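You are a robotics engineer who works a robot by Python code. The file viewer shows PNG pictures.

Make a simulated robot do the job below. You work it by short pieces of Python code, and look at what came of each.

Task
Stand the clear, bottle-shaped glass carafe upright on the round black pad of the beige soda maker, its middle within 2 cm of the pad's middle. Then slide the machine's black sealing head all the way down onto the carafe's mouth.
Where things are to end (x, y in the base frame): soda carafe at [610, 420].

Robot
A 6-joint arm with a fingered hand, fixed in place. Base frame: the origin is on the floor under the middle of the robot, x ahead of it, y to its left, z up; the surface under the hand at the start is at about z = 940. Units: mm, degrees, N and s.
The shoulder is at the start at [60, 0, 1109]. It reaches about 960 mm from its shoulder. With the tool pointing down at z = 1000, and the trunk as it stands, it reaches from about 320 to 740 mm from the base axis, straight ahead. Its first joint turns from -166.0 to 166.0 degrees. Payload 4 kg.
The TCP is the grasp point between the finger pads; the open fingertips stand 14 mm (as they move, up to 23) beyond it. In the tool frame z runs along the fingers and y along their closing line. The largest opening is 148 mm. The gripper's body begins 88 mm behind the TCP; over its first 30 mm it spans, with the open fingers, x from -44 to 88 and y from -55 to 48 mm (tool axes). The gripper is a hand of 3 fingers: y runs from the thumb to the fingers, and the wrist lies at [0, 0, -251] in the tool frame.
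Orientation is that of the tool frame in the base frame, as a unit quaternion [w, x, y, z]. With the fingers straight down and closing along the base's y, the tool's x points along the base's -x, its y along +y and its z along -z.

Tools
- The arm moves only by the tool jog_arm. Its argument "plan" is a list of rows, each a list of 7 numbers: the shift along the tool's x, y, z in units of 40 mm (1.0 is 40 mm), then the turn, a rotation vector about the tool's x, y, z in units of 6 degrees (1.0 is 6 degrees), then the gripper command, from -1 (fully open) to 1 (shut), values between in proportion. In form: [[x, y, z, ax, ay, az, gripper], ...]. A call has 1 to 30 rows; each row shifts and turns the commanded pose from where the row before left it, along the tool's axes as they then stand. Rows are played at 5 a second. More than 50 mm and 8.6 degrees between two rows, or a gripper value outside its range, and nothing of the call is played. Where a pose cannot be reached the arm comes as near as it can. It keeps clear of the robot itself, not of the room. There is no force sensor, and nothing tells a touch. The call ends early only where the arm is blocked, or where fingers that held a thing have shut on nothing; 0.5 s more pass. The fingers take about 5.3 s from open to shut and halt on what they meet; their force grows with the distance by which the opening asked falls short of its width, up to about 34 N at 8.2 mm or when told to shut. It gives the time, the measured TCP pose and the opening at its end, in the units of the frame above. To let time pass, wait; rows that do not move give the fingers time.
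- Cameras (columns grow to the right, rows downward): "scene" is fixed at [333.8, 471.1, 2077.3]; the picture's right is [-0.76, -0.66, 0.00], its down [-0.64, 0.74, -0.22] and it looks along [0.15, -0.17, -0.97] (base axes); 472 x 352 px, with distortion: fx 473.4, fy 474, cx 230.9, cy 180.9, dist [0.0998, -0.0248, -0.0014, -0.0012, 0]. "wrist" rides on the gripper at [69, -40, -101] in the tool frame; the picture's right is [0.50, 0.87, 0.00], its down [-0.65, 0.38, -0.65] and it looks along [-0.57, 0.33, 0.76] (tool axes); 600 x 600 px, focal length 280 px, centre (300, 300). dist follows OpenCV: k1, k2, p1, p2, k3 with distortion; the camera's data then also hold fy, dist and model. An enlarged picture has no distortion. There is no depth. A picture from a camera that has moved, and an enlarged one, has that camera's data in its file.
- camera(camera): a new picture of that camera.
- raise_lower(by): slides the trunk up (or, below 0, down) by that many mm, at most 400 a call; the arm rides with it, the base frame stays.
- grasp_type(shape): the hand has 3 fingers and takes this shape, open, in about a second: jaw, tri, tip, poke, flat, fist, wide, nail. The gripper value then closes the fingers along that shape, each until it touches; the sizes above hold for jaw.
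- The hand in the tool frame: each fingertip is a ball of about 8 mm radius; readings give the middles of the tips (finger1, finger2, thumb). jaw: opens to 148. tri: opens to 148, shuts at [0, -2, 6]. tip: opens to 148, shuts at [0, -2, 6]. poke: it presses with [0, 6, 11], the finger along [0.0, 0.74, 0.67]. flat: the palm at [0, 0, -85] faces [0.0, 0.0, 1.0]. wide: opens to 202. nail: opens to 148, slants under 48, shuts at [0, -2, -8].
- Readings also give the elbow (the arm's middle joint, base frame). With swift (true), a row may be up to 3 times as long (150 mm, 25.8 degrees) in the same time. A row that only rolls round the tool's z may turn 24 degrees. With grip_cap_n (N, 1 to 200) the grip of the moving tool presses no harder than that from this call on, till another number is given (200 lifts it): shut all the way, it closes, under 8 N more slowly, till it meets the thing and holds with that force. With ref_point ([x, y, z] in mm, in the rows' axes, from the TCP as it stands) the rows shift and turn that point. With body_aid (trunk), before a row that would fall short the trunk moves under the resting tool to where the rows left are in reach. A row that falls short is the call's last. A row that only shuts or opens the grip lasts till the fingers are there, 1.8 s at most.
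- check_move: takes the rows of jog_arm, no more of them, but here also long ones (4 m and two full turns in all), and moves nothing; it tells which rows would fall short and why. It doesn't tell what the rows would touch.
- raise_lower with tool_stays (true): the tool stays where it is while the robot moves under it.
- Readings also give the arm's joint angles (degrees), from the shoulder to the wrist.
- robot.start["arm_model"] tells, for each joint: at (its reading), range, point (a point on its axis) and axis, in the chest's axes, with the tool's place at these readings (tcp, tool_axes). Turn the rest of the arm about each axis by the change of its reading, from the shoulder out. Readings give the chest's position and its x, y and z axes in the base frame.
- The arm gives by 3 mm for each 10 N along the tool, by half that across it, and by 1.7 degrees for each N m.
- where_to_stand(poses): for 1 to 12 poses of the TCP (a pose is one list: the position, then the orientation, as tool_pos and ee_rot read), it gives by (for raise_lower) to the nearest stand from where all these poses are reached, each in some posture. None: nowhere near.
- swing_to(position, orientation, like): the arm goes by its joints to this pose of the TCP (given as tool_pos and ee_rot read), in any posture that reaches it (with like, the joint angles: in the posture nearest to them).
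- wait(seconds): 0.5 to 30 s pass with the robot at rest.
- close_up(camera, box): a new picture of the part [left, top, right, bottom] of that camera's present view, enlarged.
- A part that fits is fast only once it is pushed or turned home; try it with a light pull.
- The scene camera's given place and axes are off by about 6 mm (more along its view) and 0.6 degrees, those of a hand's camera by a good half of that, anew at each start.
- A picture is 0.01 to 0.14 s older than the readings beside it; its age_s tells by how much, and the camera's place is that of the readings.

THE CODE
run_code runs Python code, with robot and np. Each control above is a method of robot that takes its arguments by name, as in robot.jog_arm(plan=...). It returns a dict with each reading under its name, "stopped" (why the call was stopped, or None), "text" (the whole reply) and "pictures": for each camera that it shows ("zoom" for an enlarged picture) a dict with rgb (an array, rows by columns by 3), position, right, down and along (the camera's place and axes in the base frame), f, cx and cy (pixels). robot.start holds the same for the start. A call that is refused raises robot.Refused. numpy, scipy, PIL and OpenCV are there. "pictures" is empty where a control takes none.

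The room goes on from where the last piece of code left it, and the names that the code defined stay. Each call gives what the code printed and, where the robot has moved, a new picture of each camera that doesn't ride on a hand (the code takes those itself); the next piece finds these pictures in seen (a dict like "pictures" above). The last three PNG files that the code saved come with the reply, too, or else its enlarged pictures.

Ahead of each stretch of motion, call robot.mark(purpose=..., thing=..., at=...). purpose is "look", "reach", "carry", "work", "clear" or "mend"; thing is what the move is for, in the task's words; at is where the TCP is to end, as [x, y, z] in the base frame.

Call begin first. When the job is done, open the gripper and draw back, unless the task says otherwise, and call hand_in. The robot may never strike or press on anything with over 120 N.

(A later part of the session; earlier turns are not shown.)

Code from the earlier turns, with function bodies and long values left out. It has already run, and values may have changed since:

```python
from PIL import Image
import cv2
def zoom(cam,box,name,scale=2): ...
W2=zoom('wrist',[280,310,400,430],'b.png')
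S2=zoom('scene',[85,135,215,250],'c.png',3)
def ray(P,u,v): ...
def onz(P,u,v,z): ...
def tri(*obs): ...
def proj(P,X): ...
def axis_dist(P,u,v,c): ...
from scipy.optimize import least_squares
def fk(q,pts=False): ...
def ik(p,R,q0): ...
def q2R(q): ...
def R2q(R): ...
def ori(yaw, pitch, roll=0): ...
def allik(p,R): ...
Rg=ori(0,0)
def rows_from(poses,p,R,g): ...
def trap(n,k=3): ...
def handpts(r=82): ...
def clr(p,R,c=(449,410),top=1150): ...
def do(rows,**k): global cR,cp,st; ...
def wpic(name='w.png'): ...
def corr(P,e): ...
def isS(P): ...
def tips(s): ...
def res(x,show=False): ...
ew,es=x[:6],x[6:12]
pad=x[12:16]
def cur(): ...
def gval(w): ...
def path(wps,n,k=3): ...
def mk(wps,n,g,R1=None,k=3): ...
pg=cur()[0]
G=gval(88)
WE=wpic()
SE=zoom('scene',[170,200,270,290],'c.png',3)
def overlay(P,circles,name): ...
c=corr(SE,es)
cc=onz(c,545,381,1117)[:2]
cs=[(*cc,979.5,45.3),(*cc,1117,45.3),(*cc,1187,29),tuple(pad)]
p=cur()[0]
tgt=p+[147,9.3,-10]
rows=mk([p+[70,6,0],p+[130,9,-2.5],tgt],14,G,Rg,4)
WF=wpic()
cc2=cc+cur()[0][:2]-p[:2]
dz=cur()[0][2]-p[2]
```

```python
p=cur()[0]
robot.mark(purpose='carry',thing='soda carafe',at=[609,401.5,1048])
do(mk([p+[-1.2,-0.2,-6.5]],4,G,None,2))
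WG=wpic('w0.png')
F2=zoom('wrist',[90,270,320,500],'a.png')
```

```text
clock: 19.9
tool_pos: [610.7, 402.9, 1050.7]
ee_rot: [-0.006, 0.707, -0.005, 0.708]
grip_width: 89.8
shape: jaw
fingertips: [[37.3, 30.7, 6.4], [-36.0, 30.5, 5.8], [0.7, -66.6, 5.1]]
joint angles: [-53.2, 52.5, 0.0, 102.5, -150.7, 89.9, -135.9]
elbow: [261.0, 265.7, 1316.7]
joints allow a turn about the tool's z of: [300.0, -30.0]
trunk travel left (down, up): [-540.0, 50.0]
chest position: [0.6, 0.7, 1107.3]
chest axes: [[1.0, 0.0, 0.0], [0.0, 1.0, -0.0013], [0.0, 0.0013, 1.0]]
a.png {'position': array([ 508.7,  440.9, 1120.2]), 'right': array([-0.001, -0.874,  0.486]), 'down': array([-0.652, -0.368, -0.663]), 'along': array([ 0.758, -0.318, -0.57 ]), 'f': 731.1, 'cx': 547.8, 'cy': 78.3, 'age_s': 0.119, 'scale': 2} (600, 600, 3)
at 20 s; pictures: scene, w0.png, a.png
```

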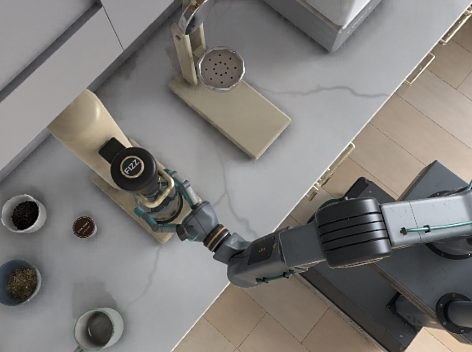

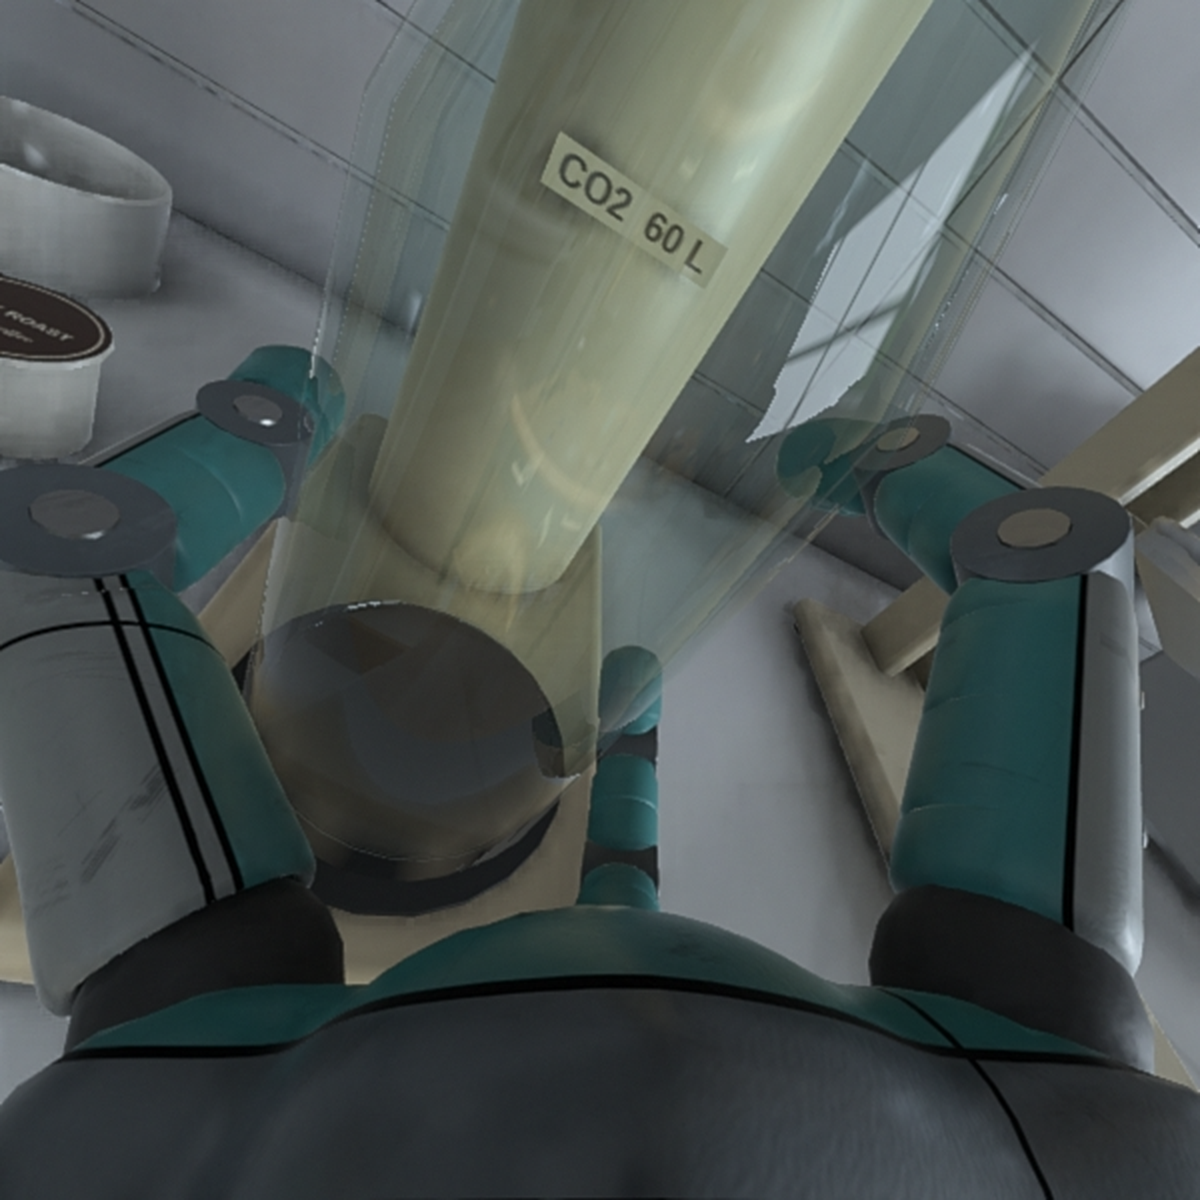

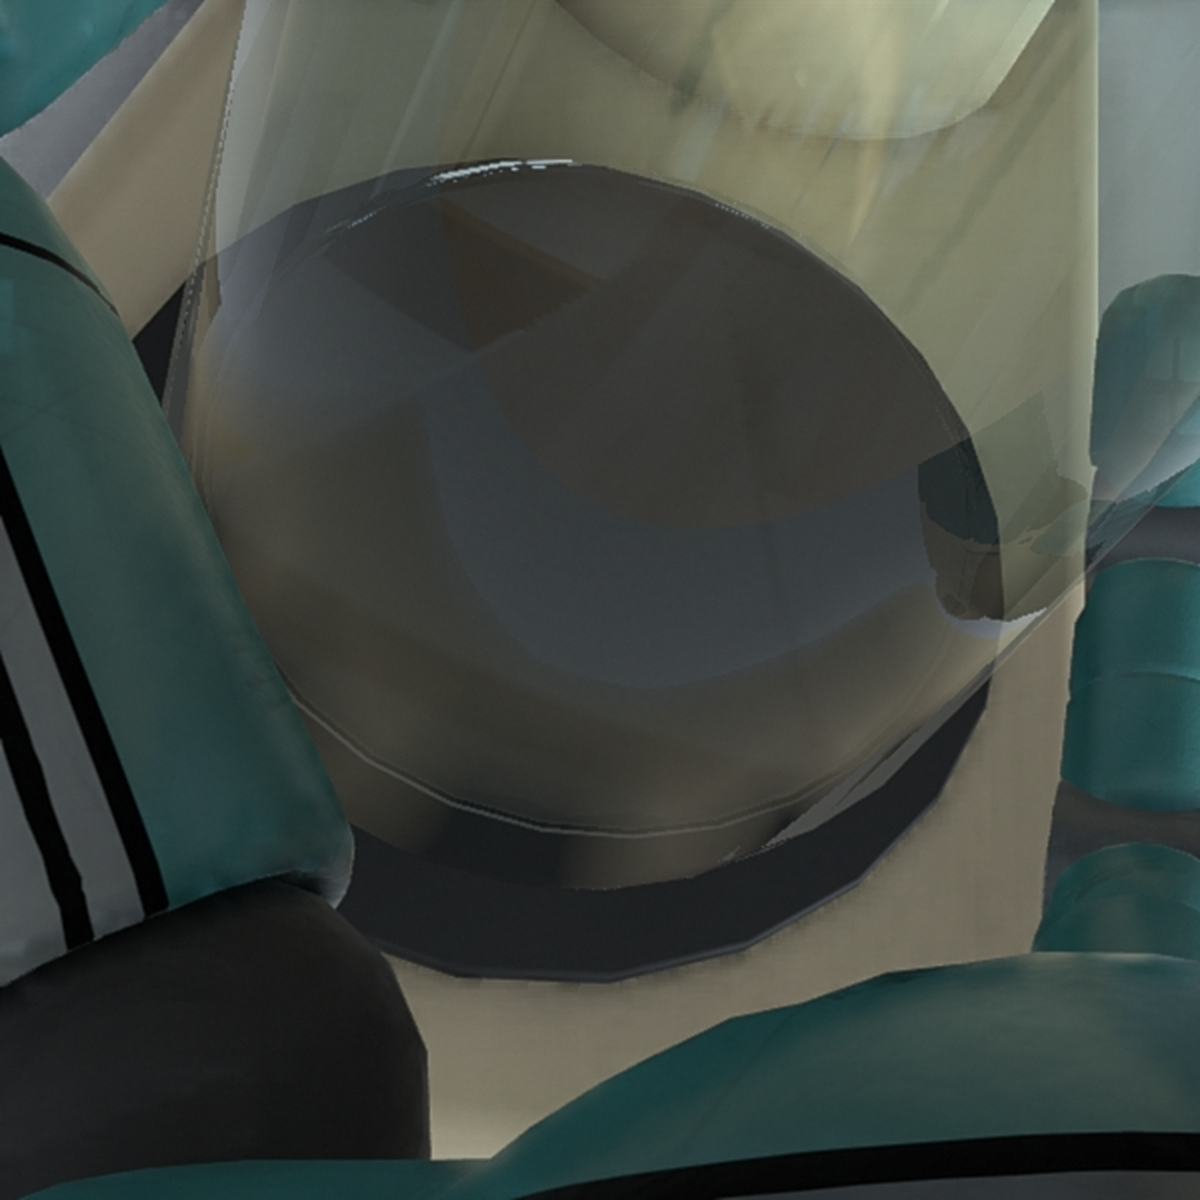

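```python
robot.mark(purpose='clear',thing='soda carafe',at=[609,400,1050])
GO=gval(143)
do([[0.045,0.02,0,0,0,0,gval(100)],[0,0,0,0,0,0,GO],[0,0,0,0,0,0,GO]])
WH=wpic('w0.png')
F3=zoom('wrist',[90,270,320,500],'a.png')
SH_=zoom('scene',[100,140,230,260],'c.png',3)
```

```text
clock: 21.4
tool_pos: [609.6, 401.7, 1048.7]
ee_rot: [-0.002, 0.707, -0.002, 0.707]
grip_width: 143.4
shape: jaw
fingertips: [[69.1, 39.7, 5.9], [-69.4, 39.7, 5.5], [0.8, -80.8, 6.4]]
joint angles: [-53.2, 52.5, 0.0, 102.8, -150.8, 90.0, -136.3]
elbow: [261.0, 265.7, 1316.7]
joints allow a turn about the tool's z of: [300.0, -30.0]
trunk travel left (down, up): [-540.0, 50.0]
chest position: [0.9, 0.7, 1107.3]
chest axes: [[1.0, 0.0, -0.0003], [0.0, 1.0, -0.0014], [0.0003, 0.0014, 1.0]]
a.png {'position': array([ 508.8,  440.6, 1117.8]), 'right': array([ 0.001, -0.869,  0.494]), 'down': array([-0.655, -0.374, -0.657]), 'along': array([ 0.756, -0.323, -0.57 ]), 'f': 731.1, 'cx': 547.8, 'cy': 78.3, 'age_s': 0.1, 'scale': 2} (600, 600, 3)
c.png {'position': array([ 333.8,  471.1, 2077.3]), 'right': array([-0.755, -0.655,  0.   ]), 'down': array([-0.639,  0.736, -0.223]), 'along': array([ 0.146, -0.168, -0.975]), 'f': 1387.9, 'cx': 427.6, 'cy': 119.6, 'age_s': 0.116, 'scale': 3} (351, 472, 3)
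at 21 s; pictures: scene, w0.png, a.png, c.png
```

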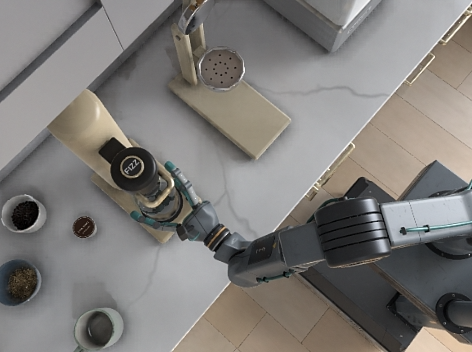

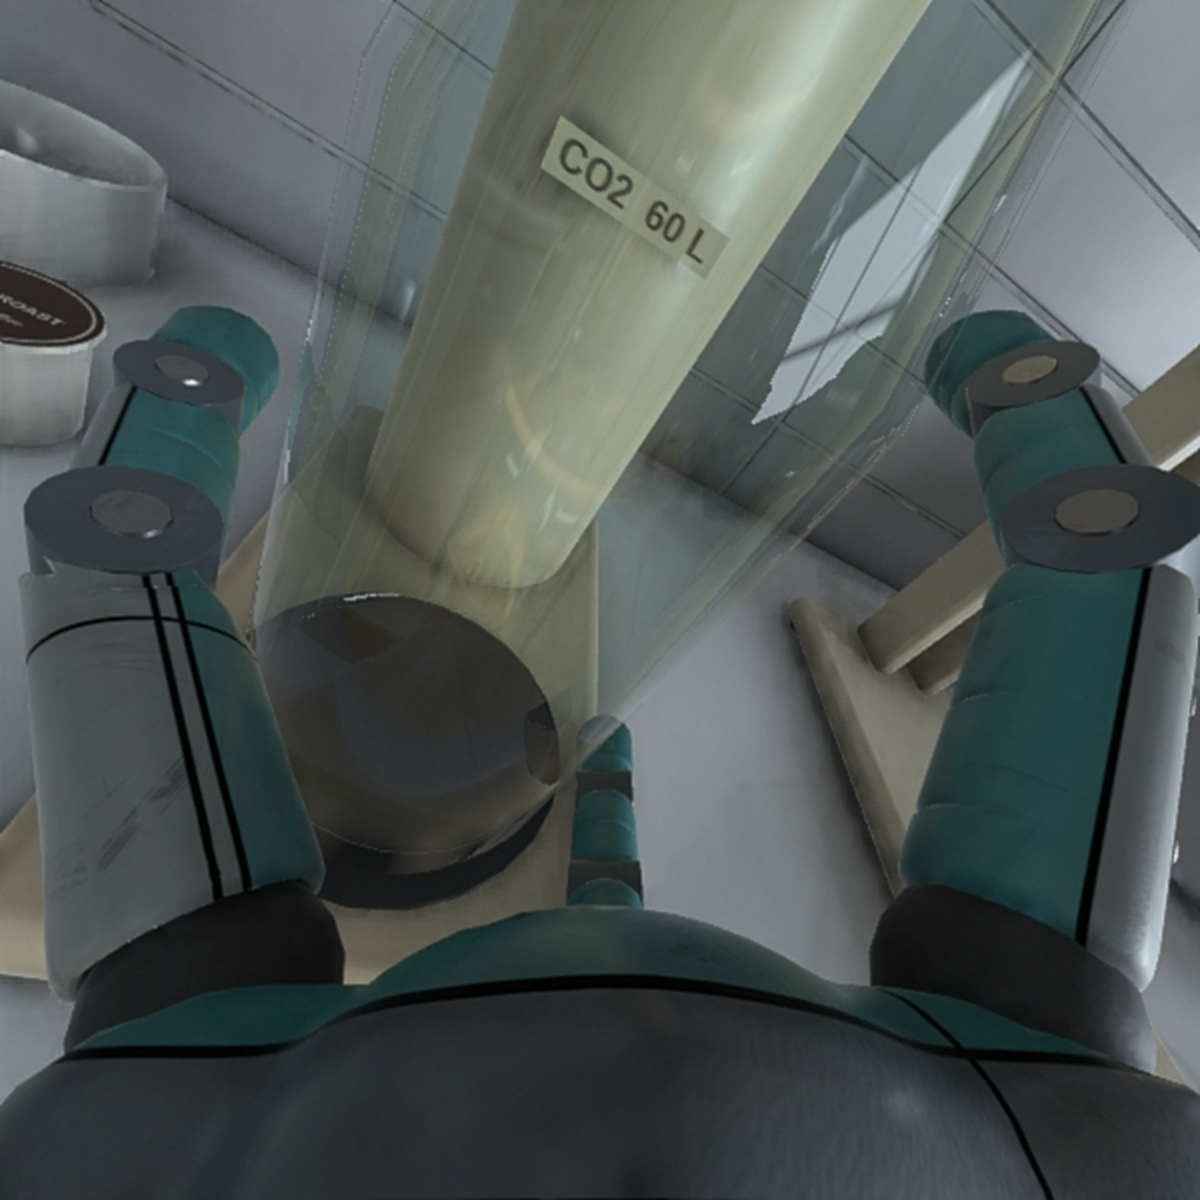

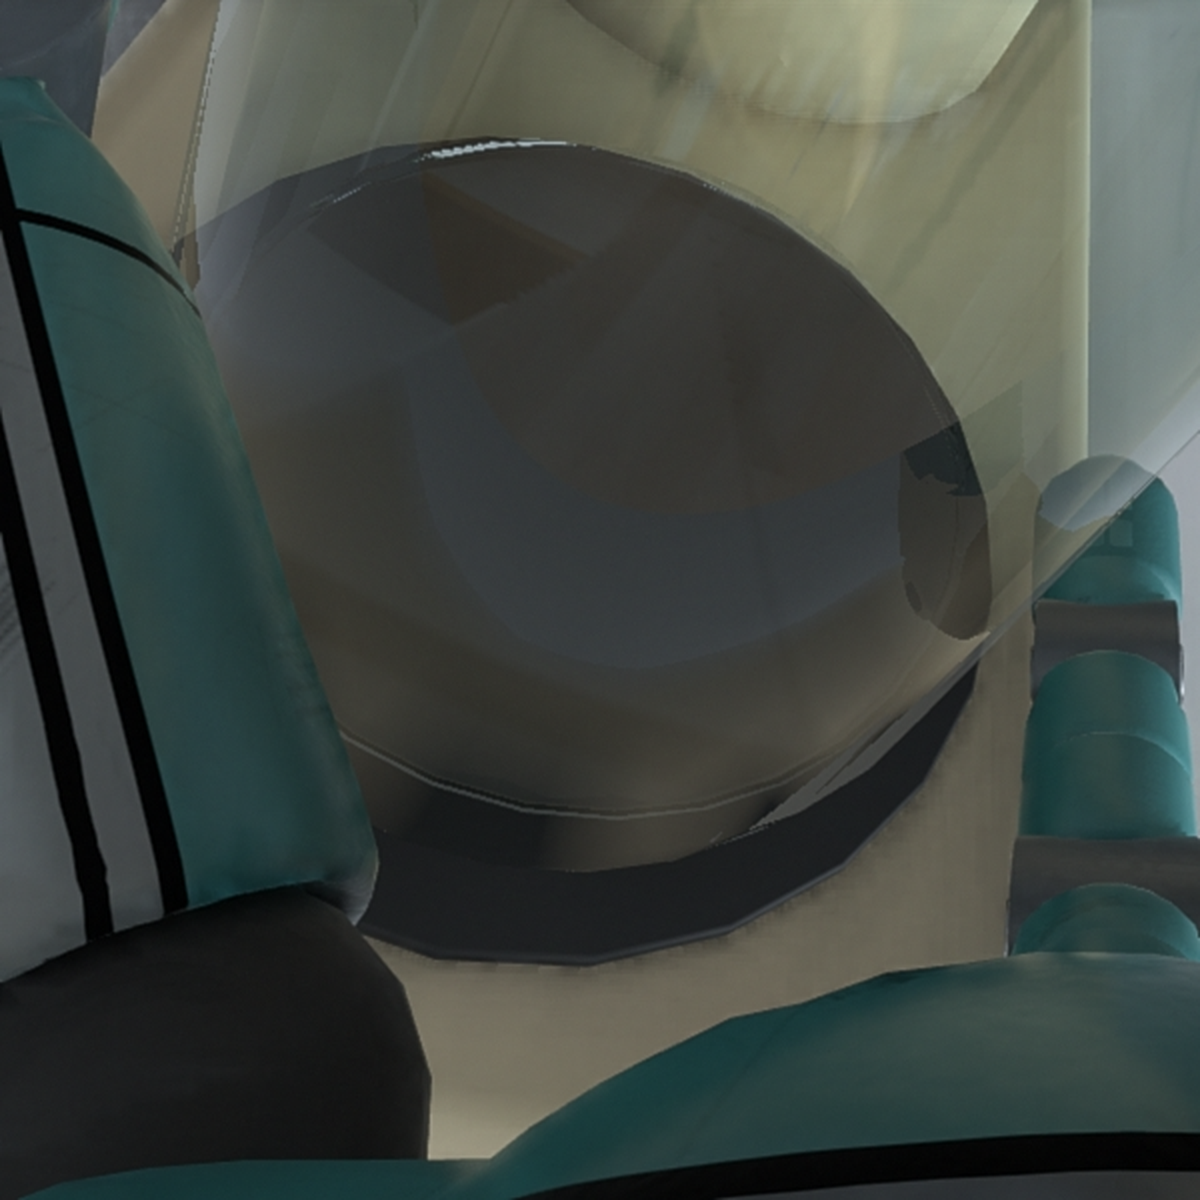

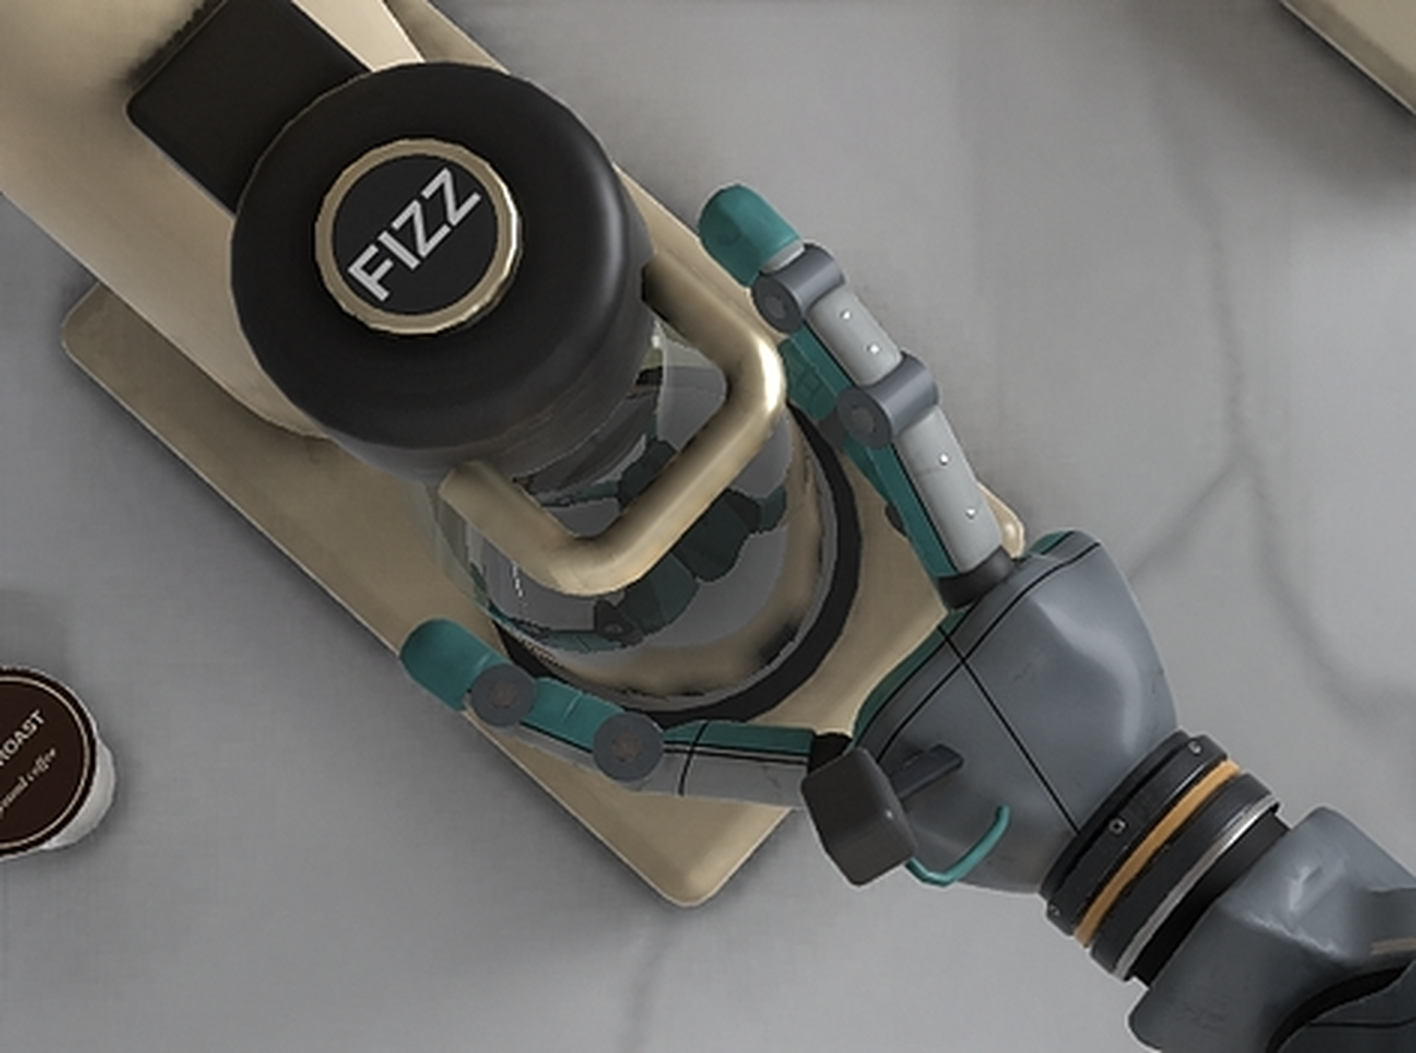

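```python
c=corr(F3,ew)
def fitc(P,uvs,z,r):
    X=np.array([onz(P,*uv,z)[:2] for uv in uvs])
    s=least_squares(lambda m:np.linalg.norm(X-m,axis=1)-r,[610,420]);return s.x,s.fun.round(1)
print('pad',fitc(c,[(435,958),(590,964),(730,930),(845,862),(925,775),(989,600),(905,335),(760,212),(490,137),(270,183)],965.5,52))
print('carafe',fitc(c,[(385,831),(490,866),(580,871),(680,859),(755,832)],966,45))
for uv in ((190,140),(215,5),(850,770),(1190,450)): print(axis_dist(c,*uv,np.array([612,420.])))
def bar(x):
    r=[]
    for P,u,v in ((S2,790,533),(S2,846,575),(W2,930,424),(W2,900,504)):
        o,d=ray(corr(P,es if isS(P) else ew),u,v);n=np.cross(d,[0,1,0]);n/=np.linalg.norm(n)
        r.append(abs(n@(np.array([x[0],420,x[1]])-o))-x[2])
    return r
s=least_squares(bar,[546,1258,6.5]);print('bar',s.x,s.fun)
c=corr(W2,ew)
for z in (1220,1225,1230,1235):
    print(z,[np.linalg.norm(onz(c,*uv,z)[:2]-[610.5,420.5]).round(1) for uv in ((485,493),(560,448),(620,433),(690,429))])
def rollR(a): return ori(0,0,a)
q=np.array(st['joint angles'])
for pp,a in (([545,400,1053],0),([510,402,1100],20),([495,410,1200],70),([495,420,1256],90),([543,420,1256],90),([543,420,1195],90),([460,420,1200],90)):
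    q,e=ik(np.array(pp,float),rollR(a),q);print(pp,q.round(),round(e,2))
```

```text
pad (array([609.925, 422.992]), array([-0.3, -0.3, -0.2, -0.2, -0.2,  0.1,  0. , -0.5, -0.3, -0.4]))
carafe (array([611.608, 421.82 ]), array([-0.1,  0.2, -0. ,  0. , -0.1]))
(np.float64(48.0), np.float64(1011.3))
(np.float64(48.1), np.float64(1026.9))
(np.float64(-43.7), np.float64(960.2))
(np.float64(-45.5), np.float64(1031.8))
bar [ 546.089 1256.165    6.547] [ 0.13   0.136 -0.135 -0.131]
1220 [np.float64(26.6), np.float64(19.1), np.float64(17.1), np.float64(18.9)]
1225 [np.float64(28.1), np.float64(24.5), np.float64(23.7), np.float64(24.7)]
1230 [np.float64(31.1), np.float64(30.3), np.float64(30.2), np.float64(30.8)]
1235 [np.float64(35.2), np.float64(36.5), np.float64(36.8), np.float64(37.1)]
[545, 400, 1053] [ -60.   50.    0.  111. -148.   96. -136.] 0.0
[510, 402, 1100] [ -64.   43.    0.  115. -144.   96. -120.] 0.0
[495, 410, 1200] [ -66.   31.    0.  112. -136.   90.  -81.] 0.0
[495, 420, 1256] [ -66.   26.    0.  107. -132.   87.  -69.] 0.0
[543, 420, 1256] [ -61.   29.    0.  103. -133.   81.  -68.] 0.0
[543, 420, 1195] [ -61.   34.    0.  106. -138.   86.  -61.] 0.0
[460, 420, 1200] [ -70.   30.    0.  113. -134.   94.  -63.] 0.0
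at 21 s; pictures: none, as the robot has not moved
```

```python
p,R=cur()
n=26
P=path([p,[575,401.3,1051],[545,401.3,1055],[512,403,1082],[500,408,1140],[497,416,1215],[503,420.5,1249]],n,3)
s=np.clip((P[:,2]-1062)/(1249-1062),0,1)
rolls=90*s
ws=143+(55-143)*np.clip((np.arange(n)-8)/(n-1-8),0,1)
rows=rows_from([(P[i],rollR(rolls[i])) for i in range(n)],p,R,[gval(w) for w in ws])
for i in range(n):
    X=P[i]+handpts((ws[max(i-2,0)]+16)/2)@rollR(rolls[i]).T
    print(P[i].round(),round(rolls[i]),round(ws[i]),round((np.linalg.norm(X[:,:2]-[611.6,421],axis=1)-45-8).min(),1),round(X[:,2].min()-8))
ck=robot.check_move(plan=rows)['text'];print(ck)
assert 'every row' in ck
robot.mark(purpose='reach',thing='black sealing head (its handle)',at=[503,420.5,1249])
do(rows)
WI=wpic('w0.png')
SI=zoom('scene',[100,140,230,260],'c.png',3)
```

```text
[ 606.  402. 1049.] 0 143 6.1 971
[ 598.  402. 1049.] 0 143 6.7 971
[ 587.  401. 1050.] 0 143 9.4 972
[ 575.  401. 1051.] 0 143 13.9 973
[ 563.  401. 1052.] 0 143 20.0 974
[ 552.  401. 1054.] 0 143 27.3 976
[ 541.  401. 1056.] 0 143 34.7 978
[ 530.  402. 1062.] 0 143 42.7 984
[ 521.  402. 1070.] 4 143 47.6 989
[ 513.  403. 1079.] 8 138 50.7 996
[ 510.  403. 1088.] 13 133 51.5 1003
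[ 506.  404. 1099.] 18 127 51.5 1014
[ 504.  405. 1111.] 23 122 51.6 1027
[ 502.  406. 1123.] 29 117 52.0 1042
[ 500.  408. 1135.] 35 112 52.4 1056
[ 500.  409. 1146.] 41 107 53.0 1071
[ 499.  410. 1158.] 46 102 53.9 1087
[ 498.  411. 1169.] 52 96 55.1 1103
[ 498.  412. 1181.] 57 91 56.4 1119
[ 497.  413. 1192.] 63 86 56.8 1136
[ 497.  415. 1204.] 68 81 56.4 1152
[ 497.  416. 1215.] 74 76 56.0 1169
[ 498.  417. 1226.] 79 71 54.8 1186
[ 500.  419. 1238.] 85 65 52.4 1202
[ 502.  420. 1245.] 88 60 50.5 1213
[ 503.  420. 1249.] 90 55 49.6 1218
every row is in reach
fingertips at the last pose, as now bent (base frame): [[509.0, 351.0, 1209.0], [510.0, 488.0, 1209.0], [510.0, 419.0, 1329.0]]
clock: 27.2
tool_pos: [502.8, 418.7, 1249.6]
ee_rot: [0.499, -0.5, 0.503, -0.499]
grip_width: 53.4
shape: jaw
fingertips: [[29.8, 16.7, 6.1], [-30.0, 17.6, 5.9], [-0.2, -35.0, 6.1]]
joint angles: [-65.2, 26.9, 0.0, 107.5, -132.7, 86.3, -67.8]
elbow: [145.5, 192.6, 1440.9]
joints allow a turn about the tool's z of: [240.0, -100.0]
trunk travel left (down, up): [-540.0, 50.0]
chest position: [0.6, 0.6, 1107.3]
chest axes: [[1.0, 0.0, 0.0], [0.0, 1.0, -0.0013], [0.0, 0.0013, 1.0]]
c.png {'position': array([ 333.8,  471.1, 2077.3]), 'right': array([-0.755, -0.655,  0.   ]), 'down': array([-0.639,  0.736, -0.223]), 'along': array([ 0.146, -0.168, -0.975]), 'f': 1387.9, 'cx': 427.6, 'cy': 119.6, 'age_s': 0.126, 'scale': 3} (351, 472, 3)
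at 27 s; pictures: scene, w0.png, c.png
```

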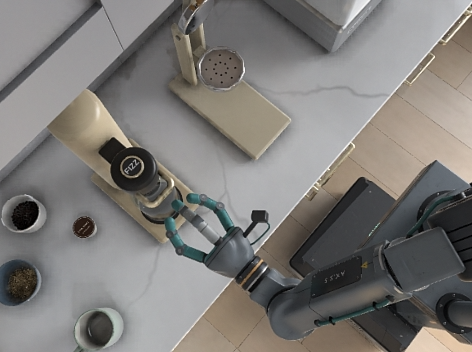

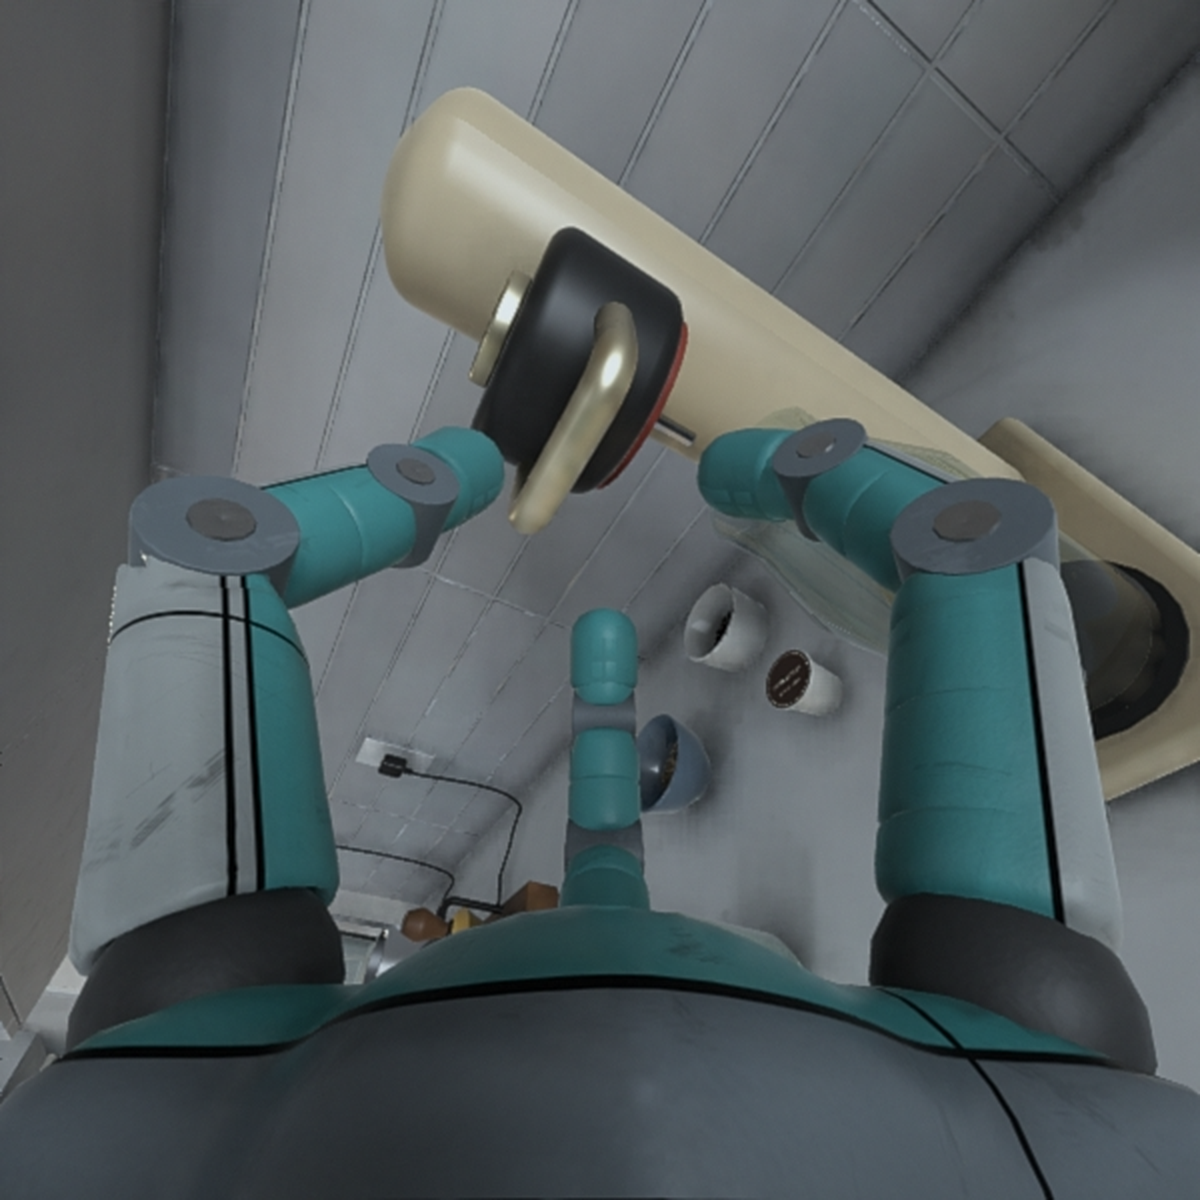

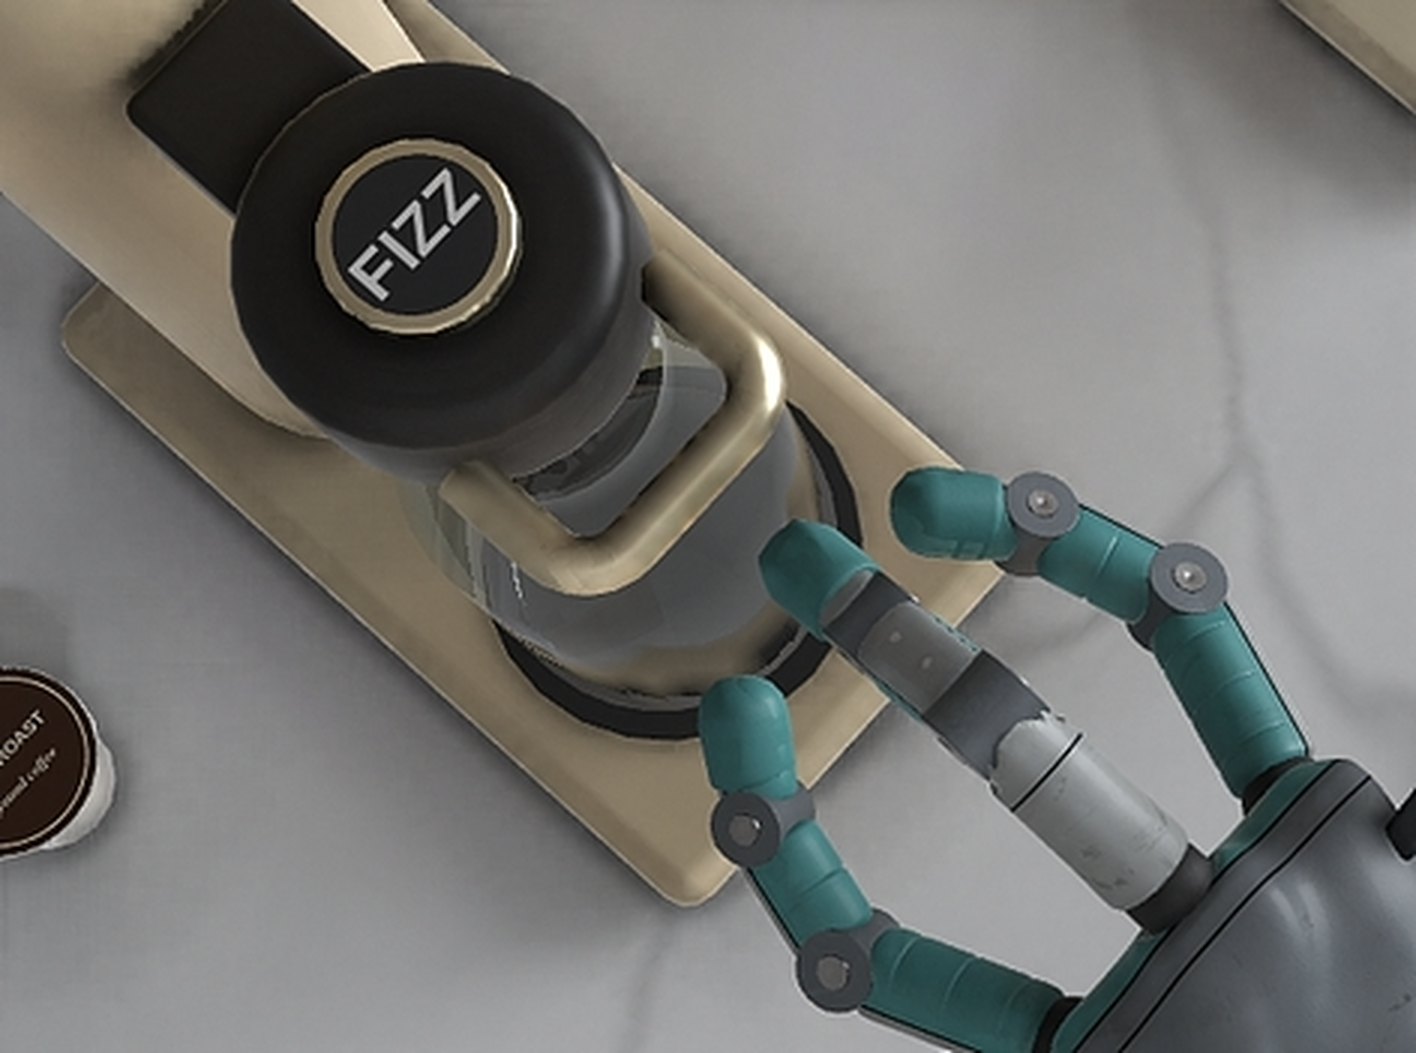

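```python
I1=zoom('wrist',[220,100,440,320],'a.png')
c=corr(I1,ew)
overlay(I1,[(610.5,420.5,1230.5,31),(611.5,420,1173.5,29)],'a.png')
im=np.array(Image.open('a.png'))
for u,v in proj(c,[[546.1,y,1256.2] for y in np.linspace(400.5,440.5,5)]): cv2.circle(im,(int(u),int(v)),3,(0,0,255),-1)
Image.fromarray(im).save('a.png')
```

```text
a.png {'position': array([ 403.3,  350. , 1289.2]), 'right': array([-0.003, -0.496, -0.868]), 'down': array([-0.653,  0.659, -0.374]), 'along': array([ 0.757,  0.565, -0.326]), 'f': 764.4, 'cx': 218.2, 'cy': 545.5, 'age_s': 0.11, 'scale': 2} (600, 600, 3)
at 27 s; pictures: a.png
```

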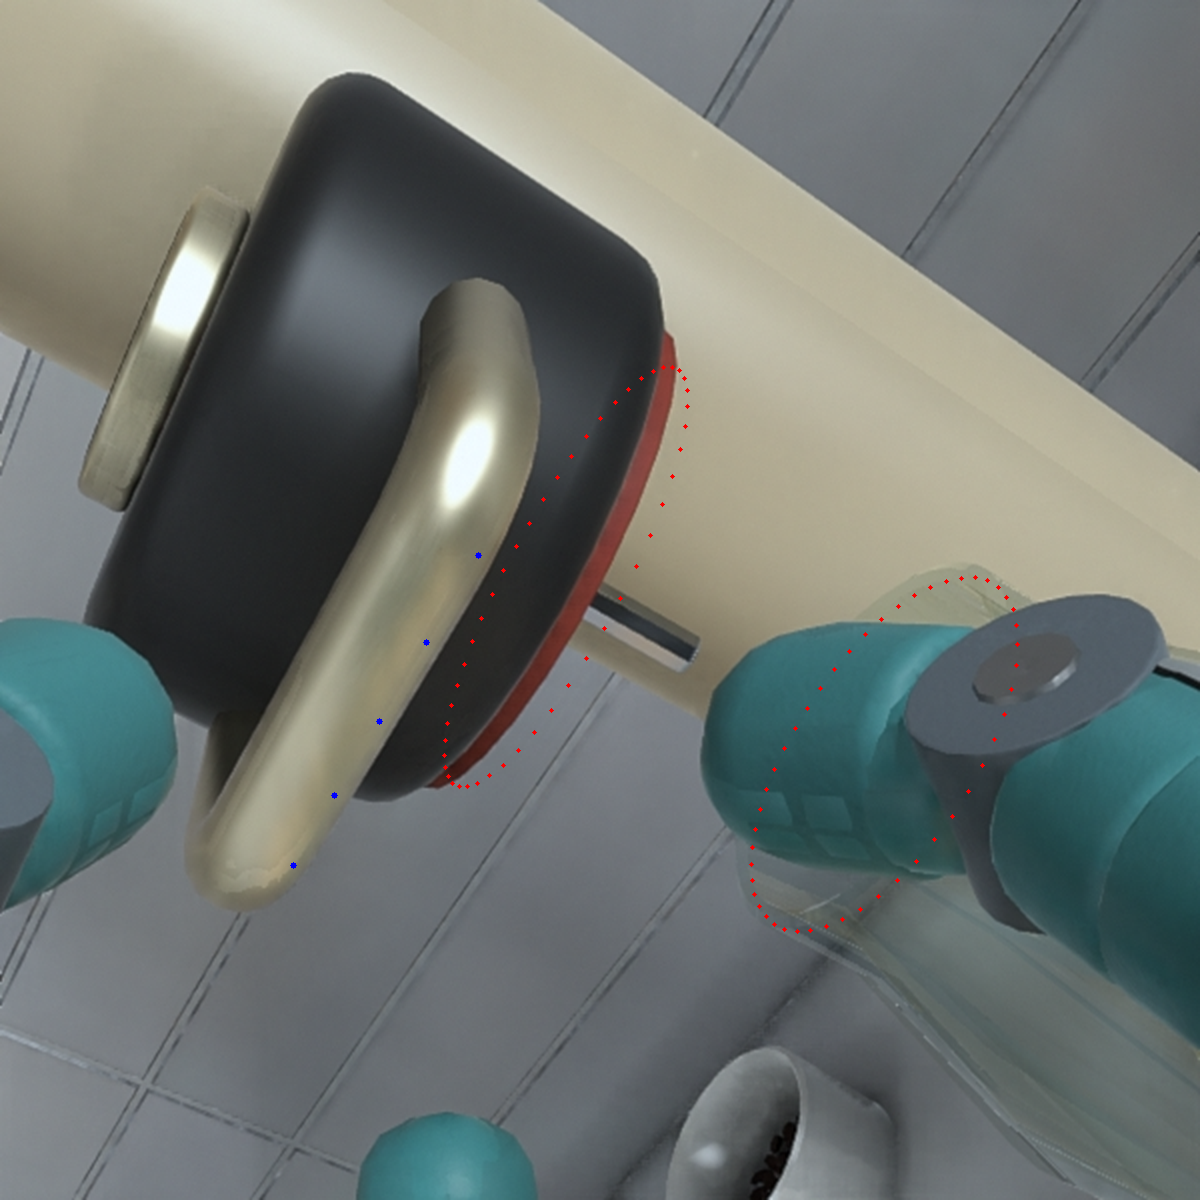

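```python
for e_ in (ew,ew*0):
    c=corr(I1,e_)
    o,d=ray(c,362,665);print('bar',o+d*(546.5-o[0])/d[0])
    print('gasket',axis_dist(c,673,340,np.array([610.5,420.5])),axis_dist(c,440,787,np.array([610.5,420.5])),'mouth',axis_dist(c,975,565,np.array([611.5,420])),axis_dist(c,755,910,np.array([611.5,420])))
    print(proj(corr(WI,e_),tips(st)))
robot.mark(purpose='reach',thing='black sealing head (its handle)',at=[543,420.5,1254.5])
n=6
do(mk([[520,420.2,1253.5],[543,420.5,1254.5]],n,[gval(w) for w in np.linspace(52,40,n)],rollR(90),2))
WJ=wpic('w0.png')
SJ=zoom('scene',[100,140,230,260],'c.png',3)
```

```text
bar [ 546.5    416.007 1260.571]
gasket (np.float64(-33.6), np.float64(1233.0)) (np.float64(32.2), np.float64(1232.5)) mouth (np.float64(-29.8), np.float64(1177.7)) (np.float64(28.4), np.float64(1178.4))
[[742.351 482.023]
 [604.506 652.032]
 [460.591 482.657]]
bar [ 546.5    411.861 1261.854]
gasket (np.float64(-38.3), np.float64(1234.6)) (np.float64(27.5), np.float64(1233.4)) mouth (np.float64(-34.8), np.float64(1179.5)) (np.float64(23.4), np.float64(1179.2))
[[736.977 497.633]
 [601.281 664.442]
 [458.68  498.064]]
clock: 28.7
tool_pos: [543.3, 422.0, 1255.6]
ee_rot: [-0.5, 0.501, -0.497, 0.503]
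grip_width: 37.9
shape: jaw
fingertips: [[21.0, 11.5, 4.5], [-21.2, 11.8, 4.9], [-0.2, -25.0, 5.1]]
joint angles: [-61.0, 28.8, 0.0, 103.1, -133.9, 81.6, -67.7]
elbow: [163.9, 192.9, 1434.4]
joints allow a turn about the tool's z of: [240.0, -100.0]
trunk travel left (down, up): [-540.0, 50.0]
chest position: [0.7, 0.6, 1107.3]
chest axes: [[1.0, 0.0, -0.0001], [0.0, 1.0, -0.0013], [0.0001, 0.0013, 1.0]]
c.png {'position': array([ 333.8,  471.1, 2077.3]), 'right': array([-0.755, -0.655,  0.   ]), 'down': array([-0.639,  0.736, -0.223]), 'along': array([ 0.146, -0.168, -0.975]), 'f': 1387.9, 'cx': 427.6, 'cy': 119.6, 'age_s': 0.124, 'scale': 3} (351, 472, 3)
at 29 s; pictures: scene, w0.png, c.png
```

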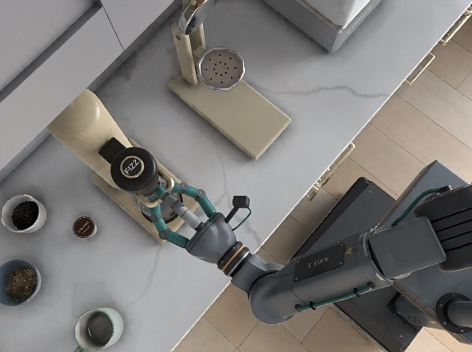

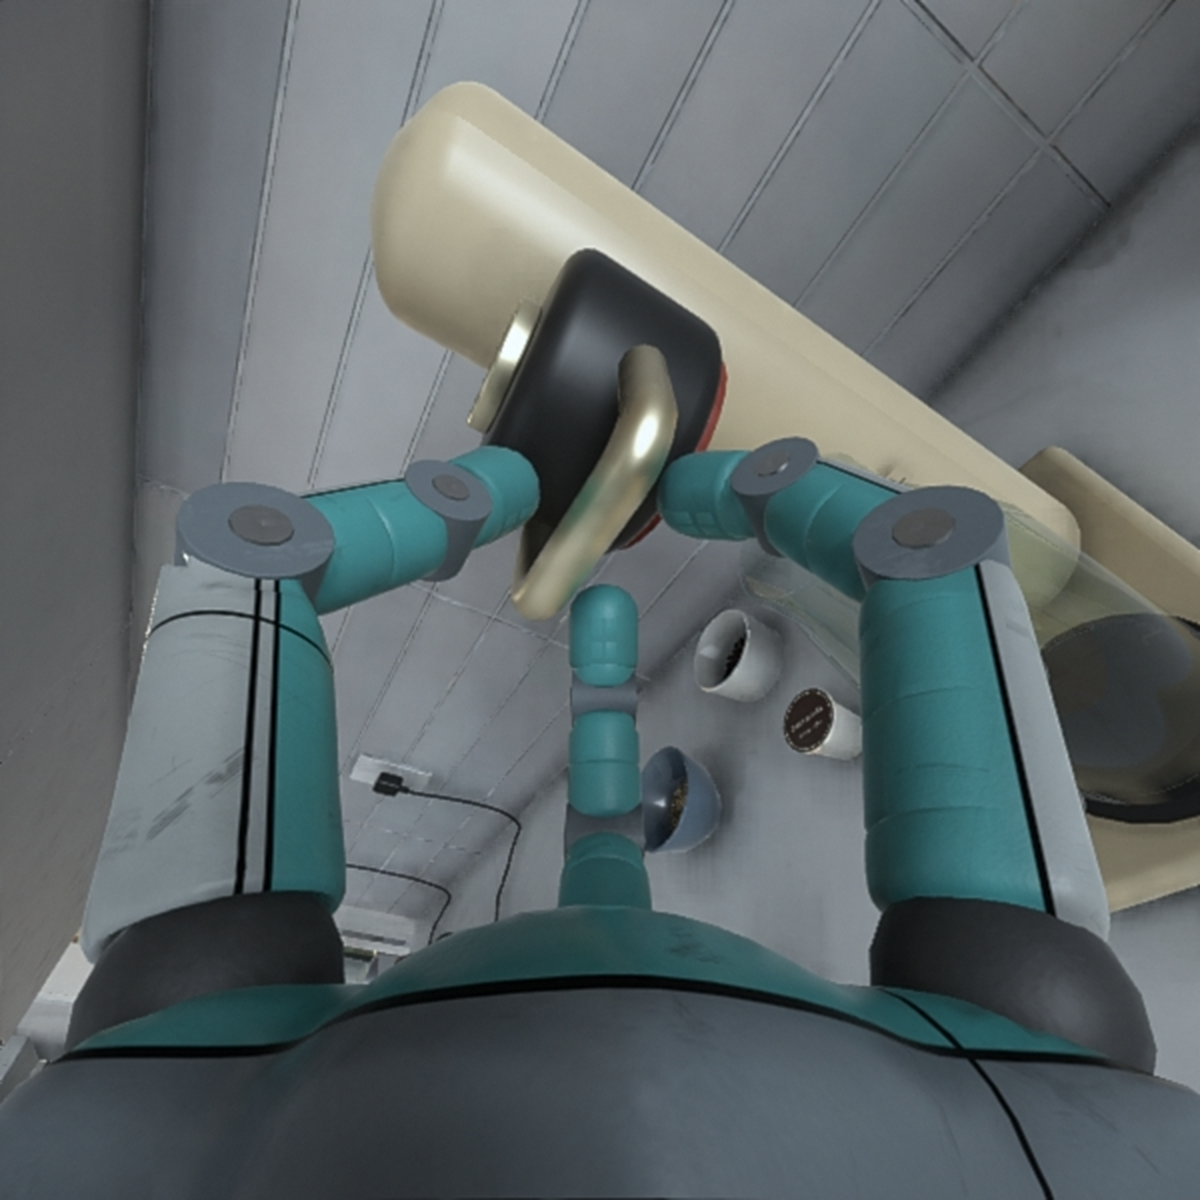

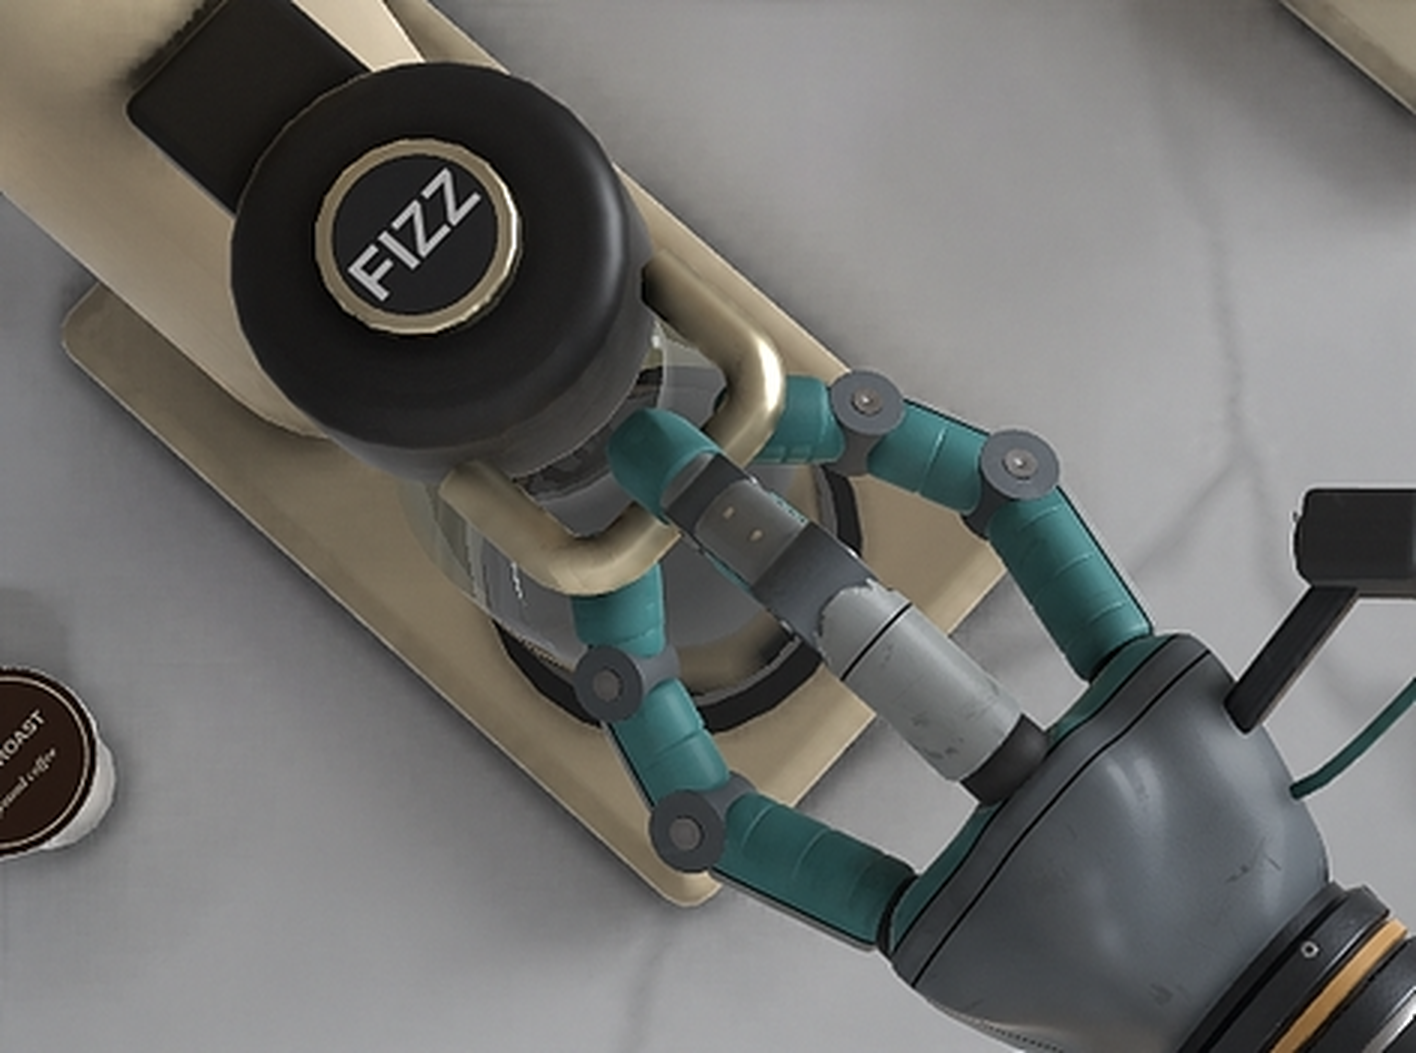

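```python
robot.mark(purpose='work',thing='black sealing head',at=[544,421,1203])
GH=gval(8)
p=cur()[0]
do([[0,0,0,0,0,0,GH]]+mk([p+[0,-0.7,-52]],12,GH,None,3))
WK=wpic('w0.png')
SK=zoom('scene',[100,140,230,260],'c.png',3)
K1=zoom('wrist',[240,130,440,330],'a.png')
```

```text
clock: 32.1
tool_pos: [546.9, 421.9, 1204.4]
ee_rot: [0.501, -0.5, 0.498, -0.501]
grip_width: 18.0
shape: jaw
fingertips: [[4.9, 5.6, 1.5], [-4.4, 5.5, 1.4], [0.4, -15.0, 4.8]]
joint angles: [-60.8, 33.5, 0.0, 105.5, -137.8, 84.8, -61.8]
elbow: [181.0, 217.7, 1413.2]
joints allow a turn about the tool's z of: [230.0, -110.0]
trunk travel left (down, up): [-540.0, 50.0]
chest position: [1.2, 1.3, 1109.4]
chest axes: [[1.0, -0.0001, -0.0007], [0.0001, 1.0, -0.0012], [0.0007, 0.0012, 1.0]]
c.png {'position': array([ 333.8,  471.1, 2077.3]), 'right': array([-0.755, -0.655,  0.   ]), 'down': array([-0.639,  0.736, -0.223]), 'along': array([ 0.146, -0.168, -0.975]), 'f': 1387.9, 'cx': 427.6, 'cy': 119.6, 'age_s': 0.12, 'scale': 3} (351, 472, 3)
a.png {'position': array([ 445. ,  352.6, 1243.5]), 'right': array([ 0.005, -0.502, -0.865]), 'down': array([-0.654,  0.652, -0.383]), 'along': array([ 0.757,  0.567, -0.325]), 'f': 840.8, 'cx': 180.0, 'cy': 510.0, 'age_s': 0.104, 'scale': 2} (600, 600, 3)
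at 32 s; pictures: scene, w0.png, c.png, a.png
```

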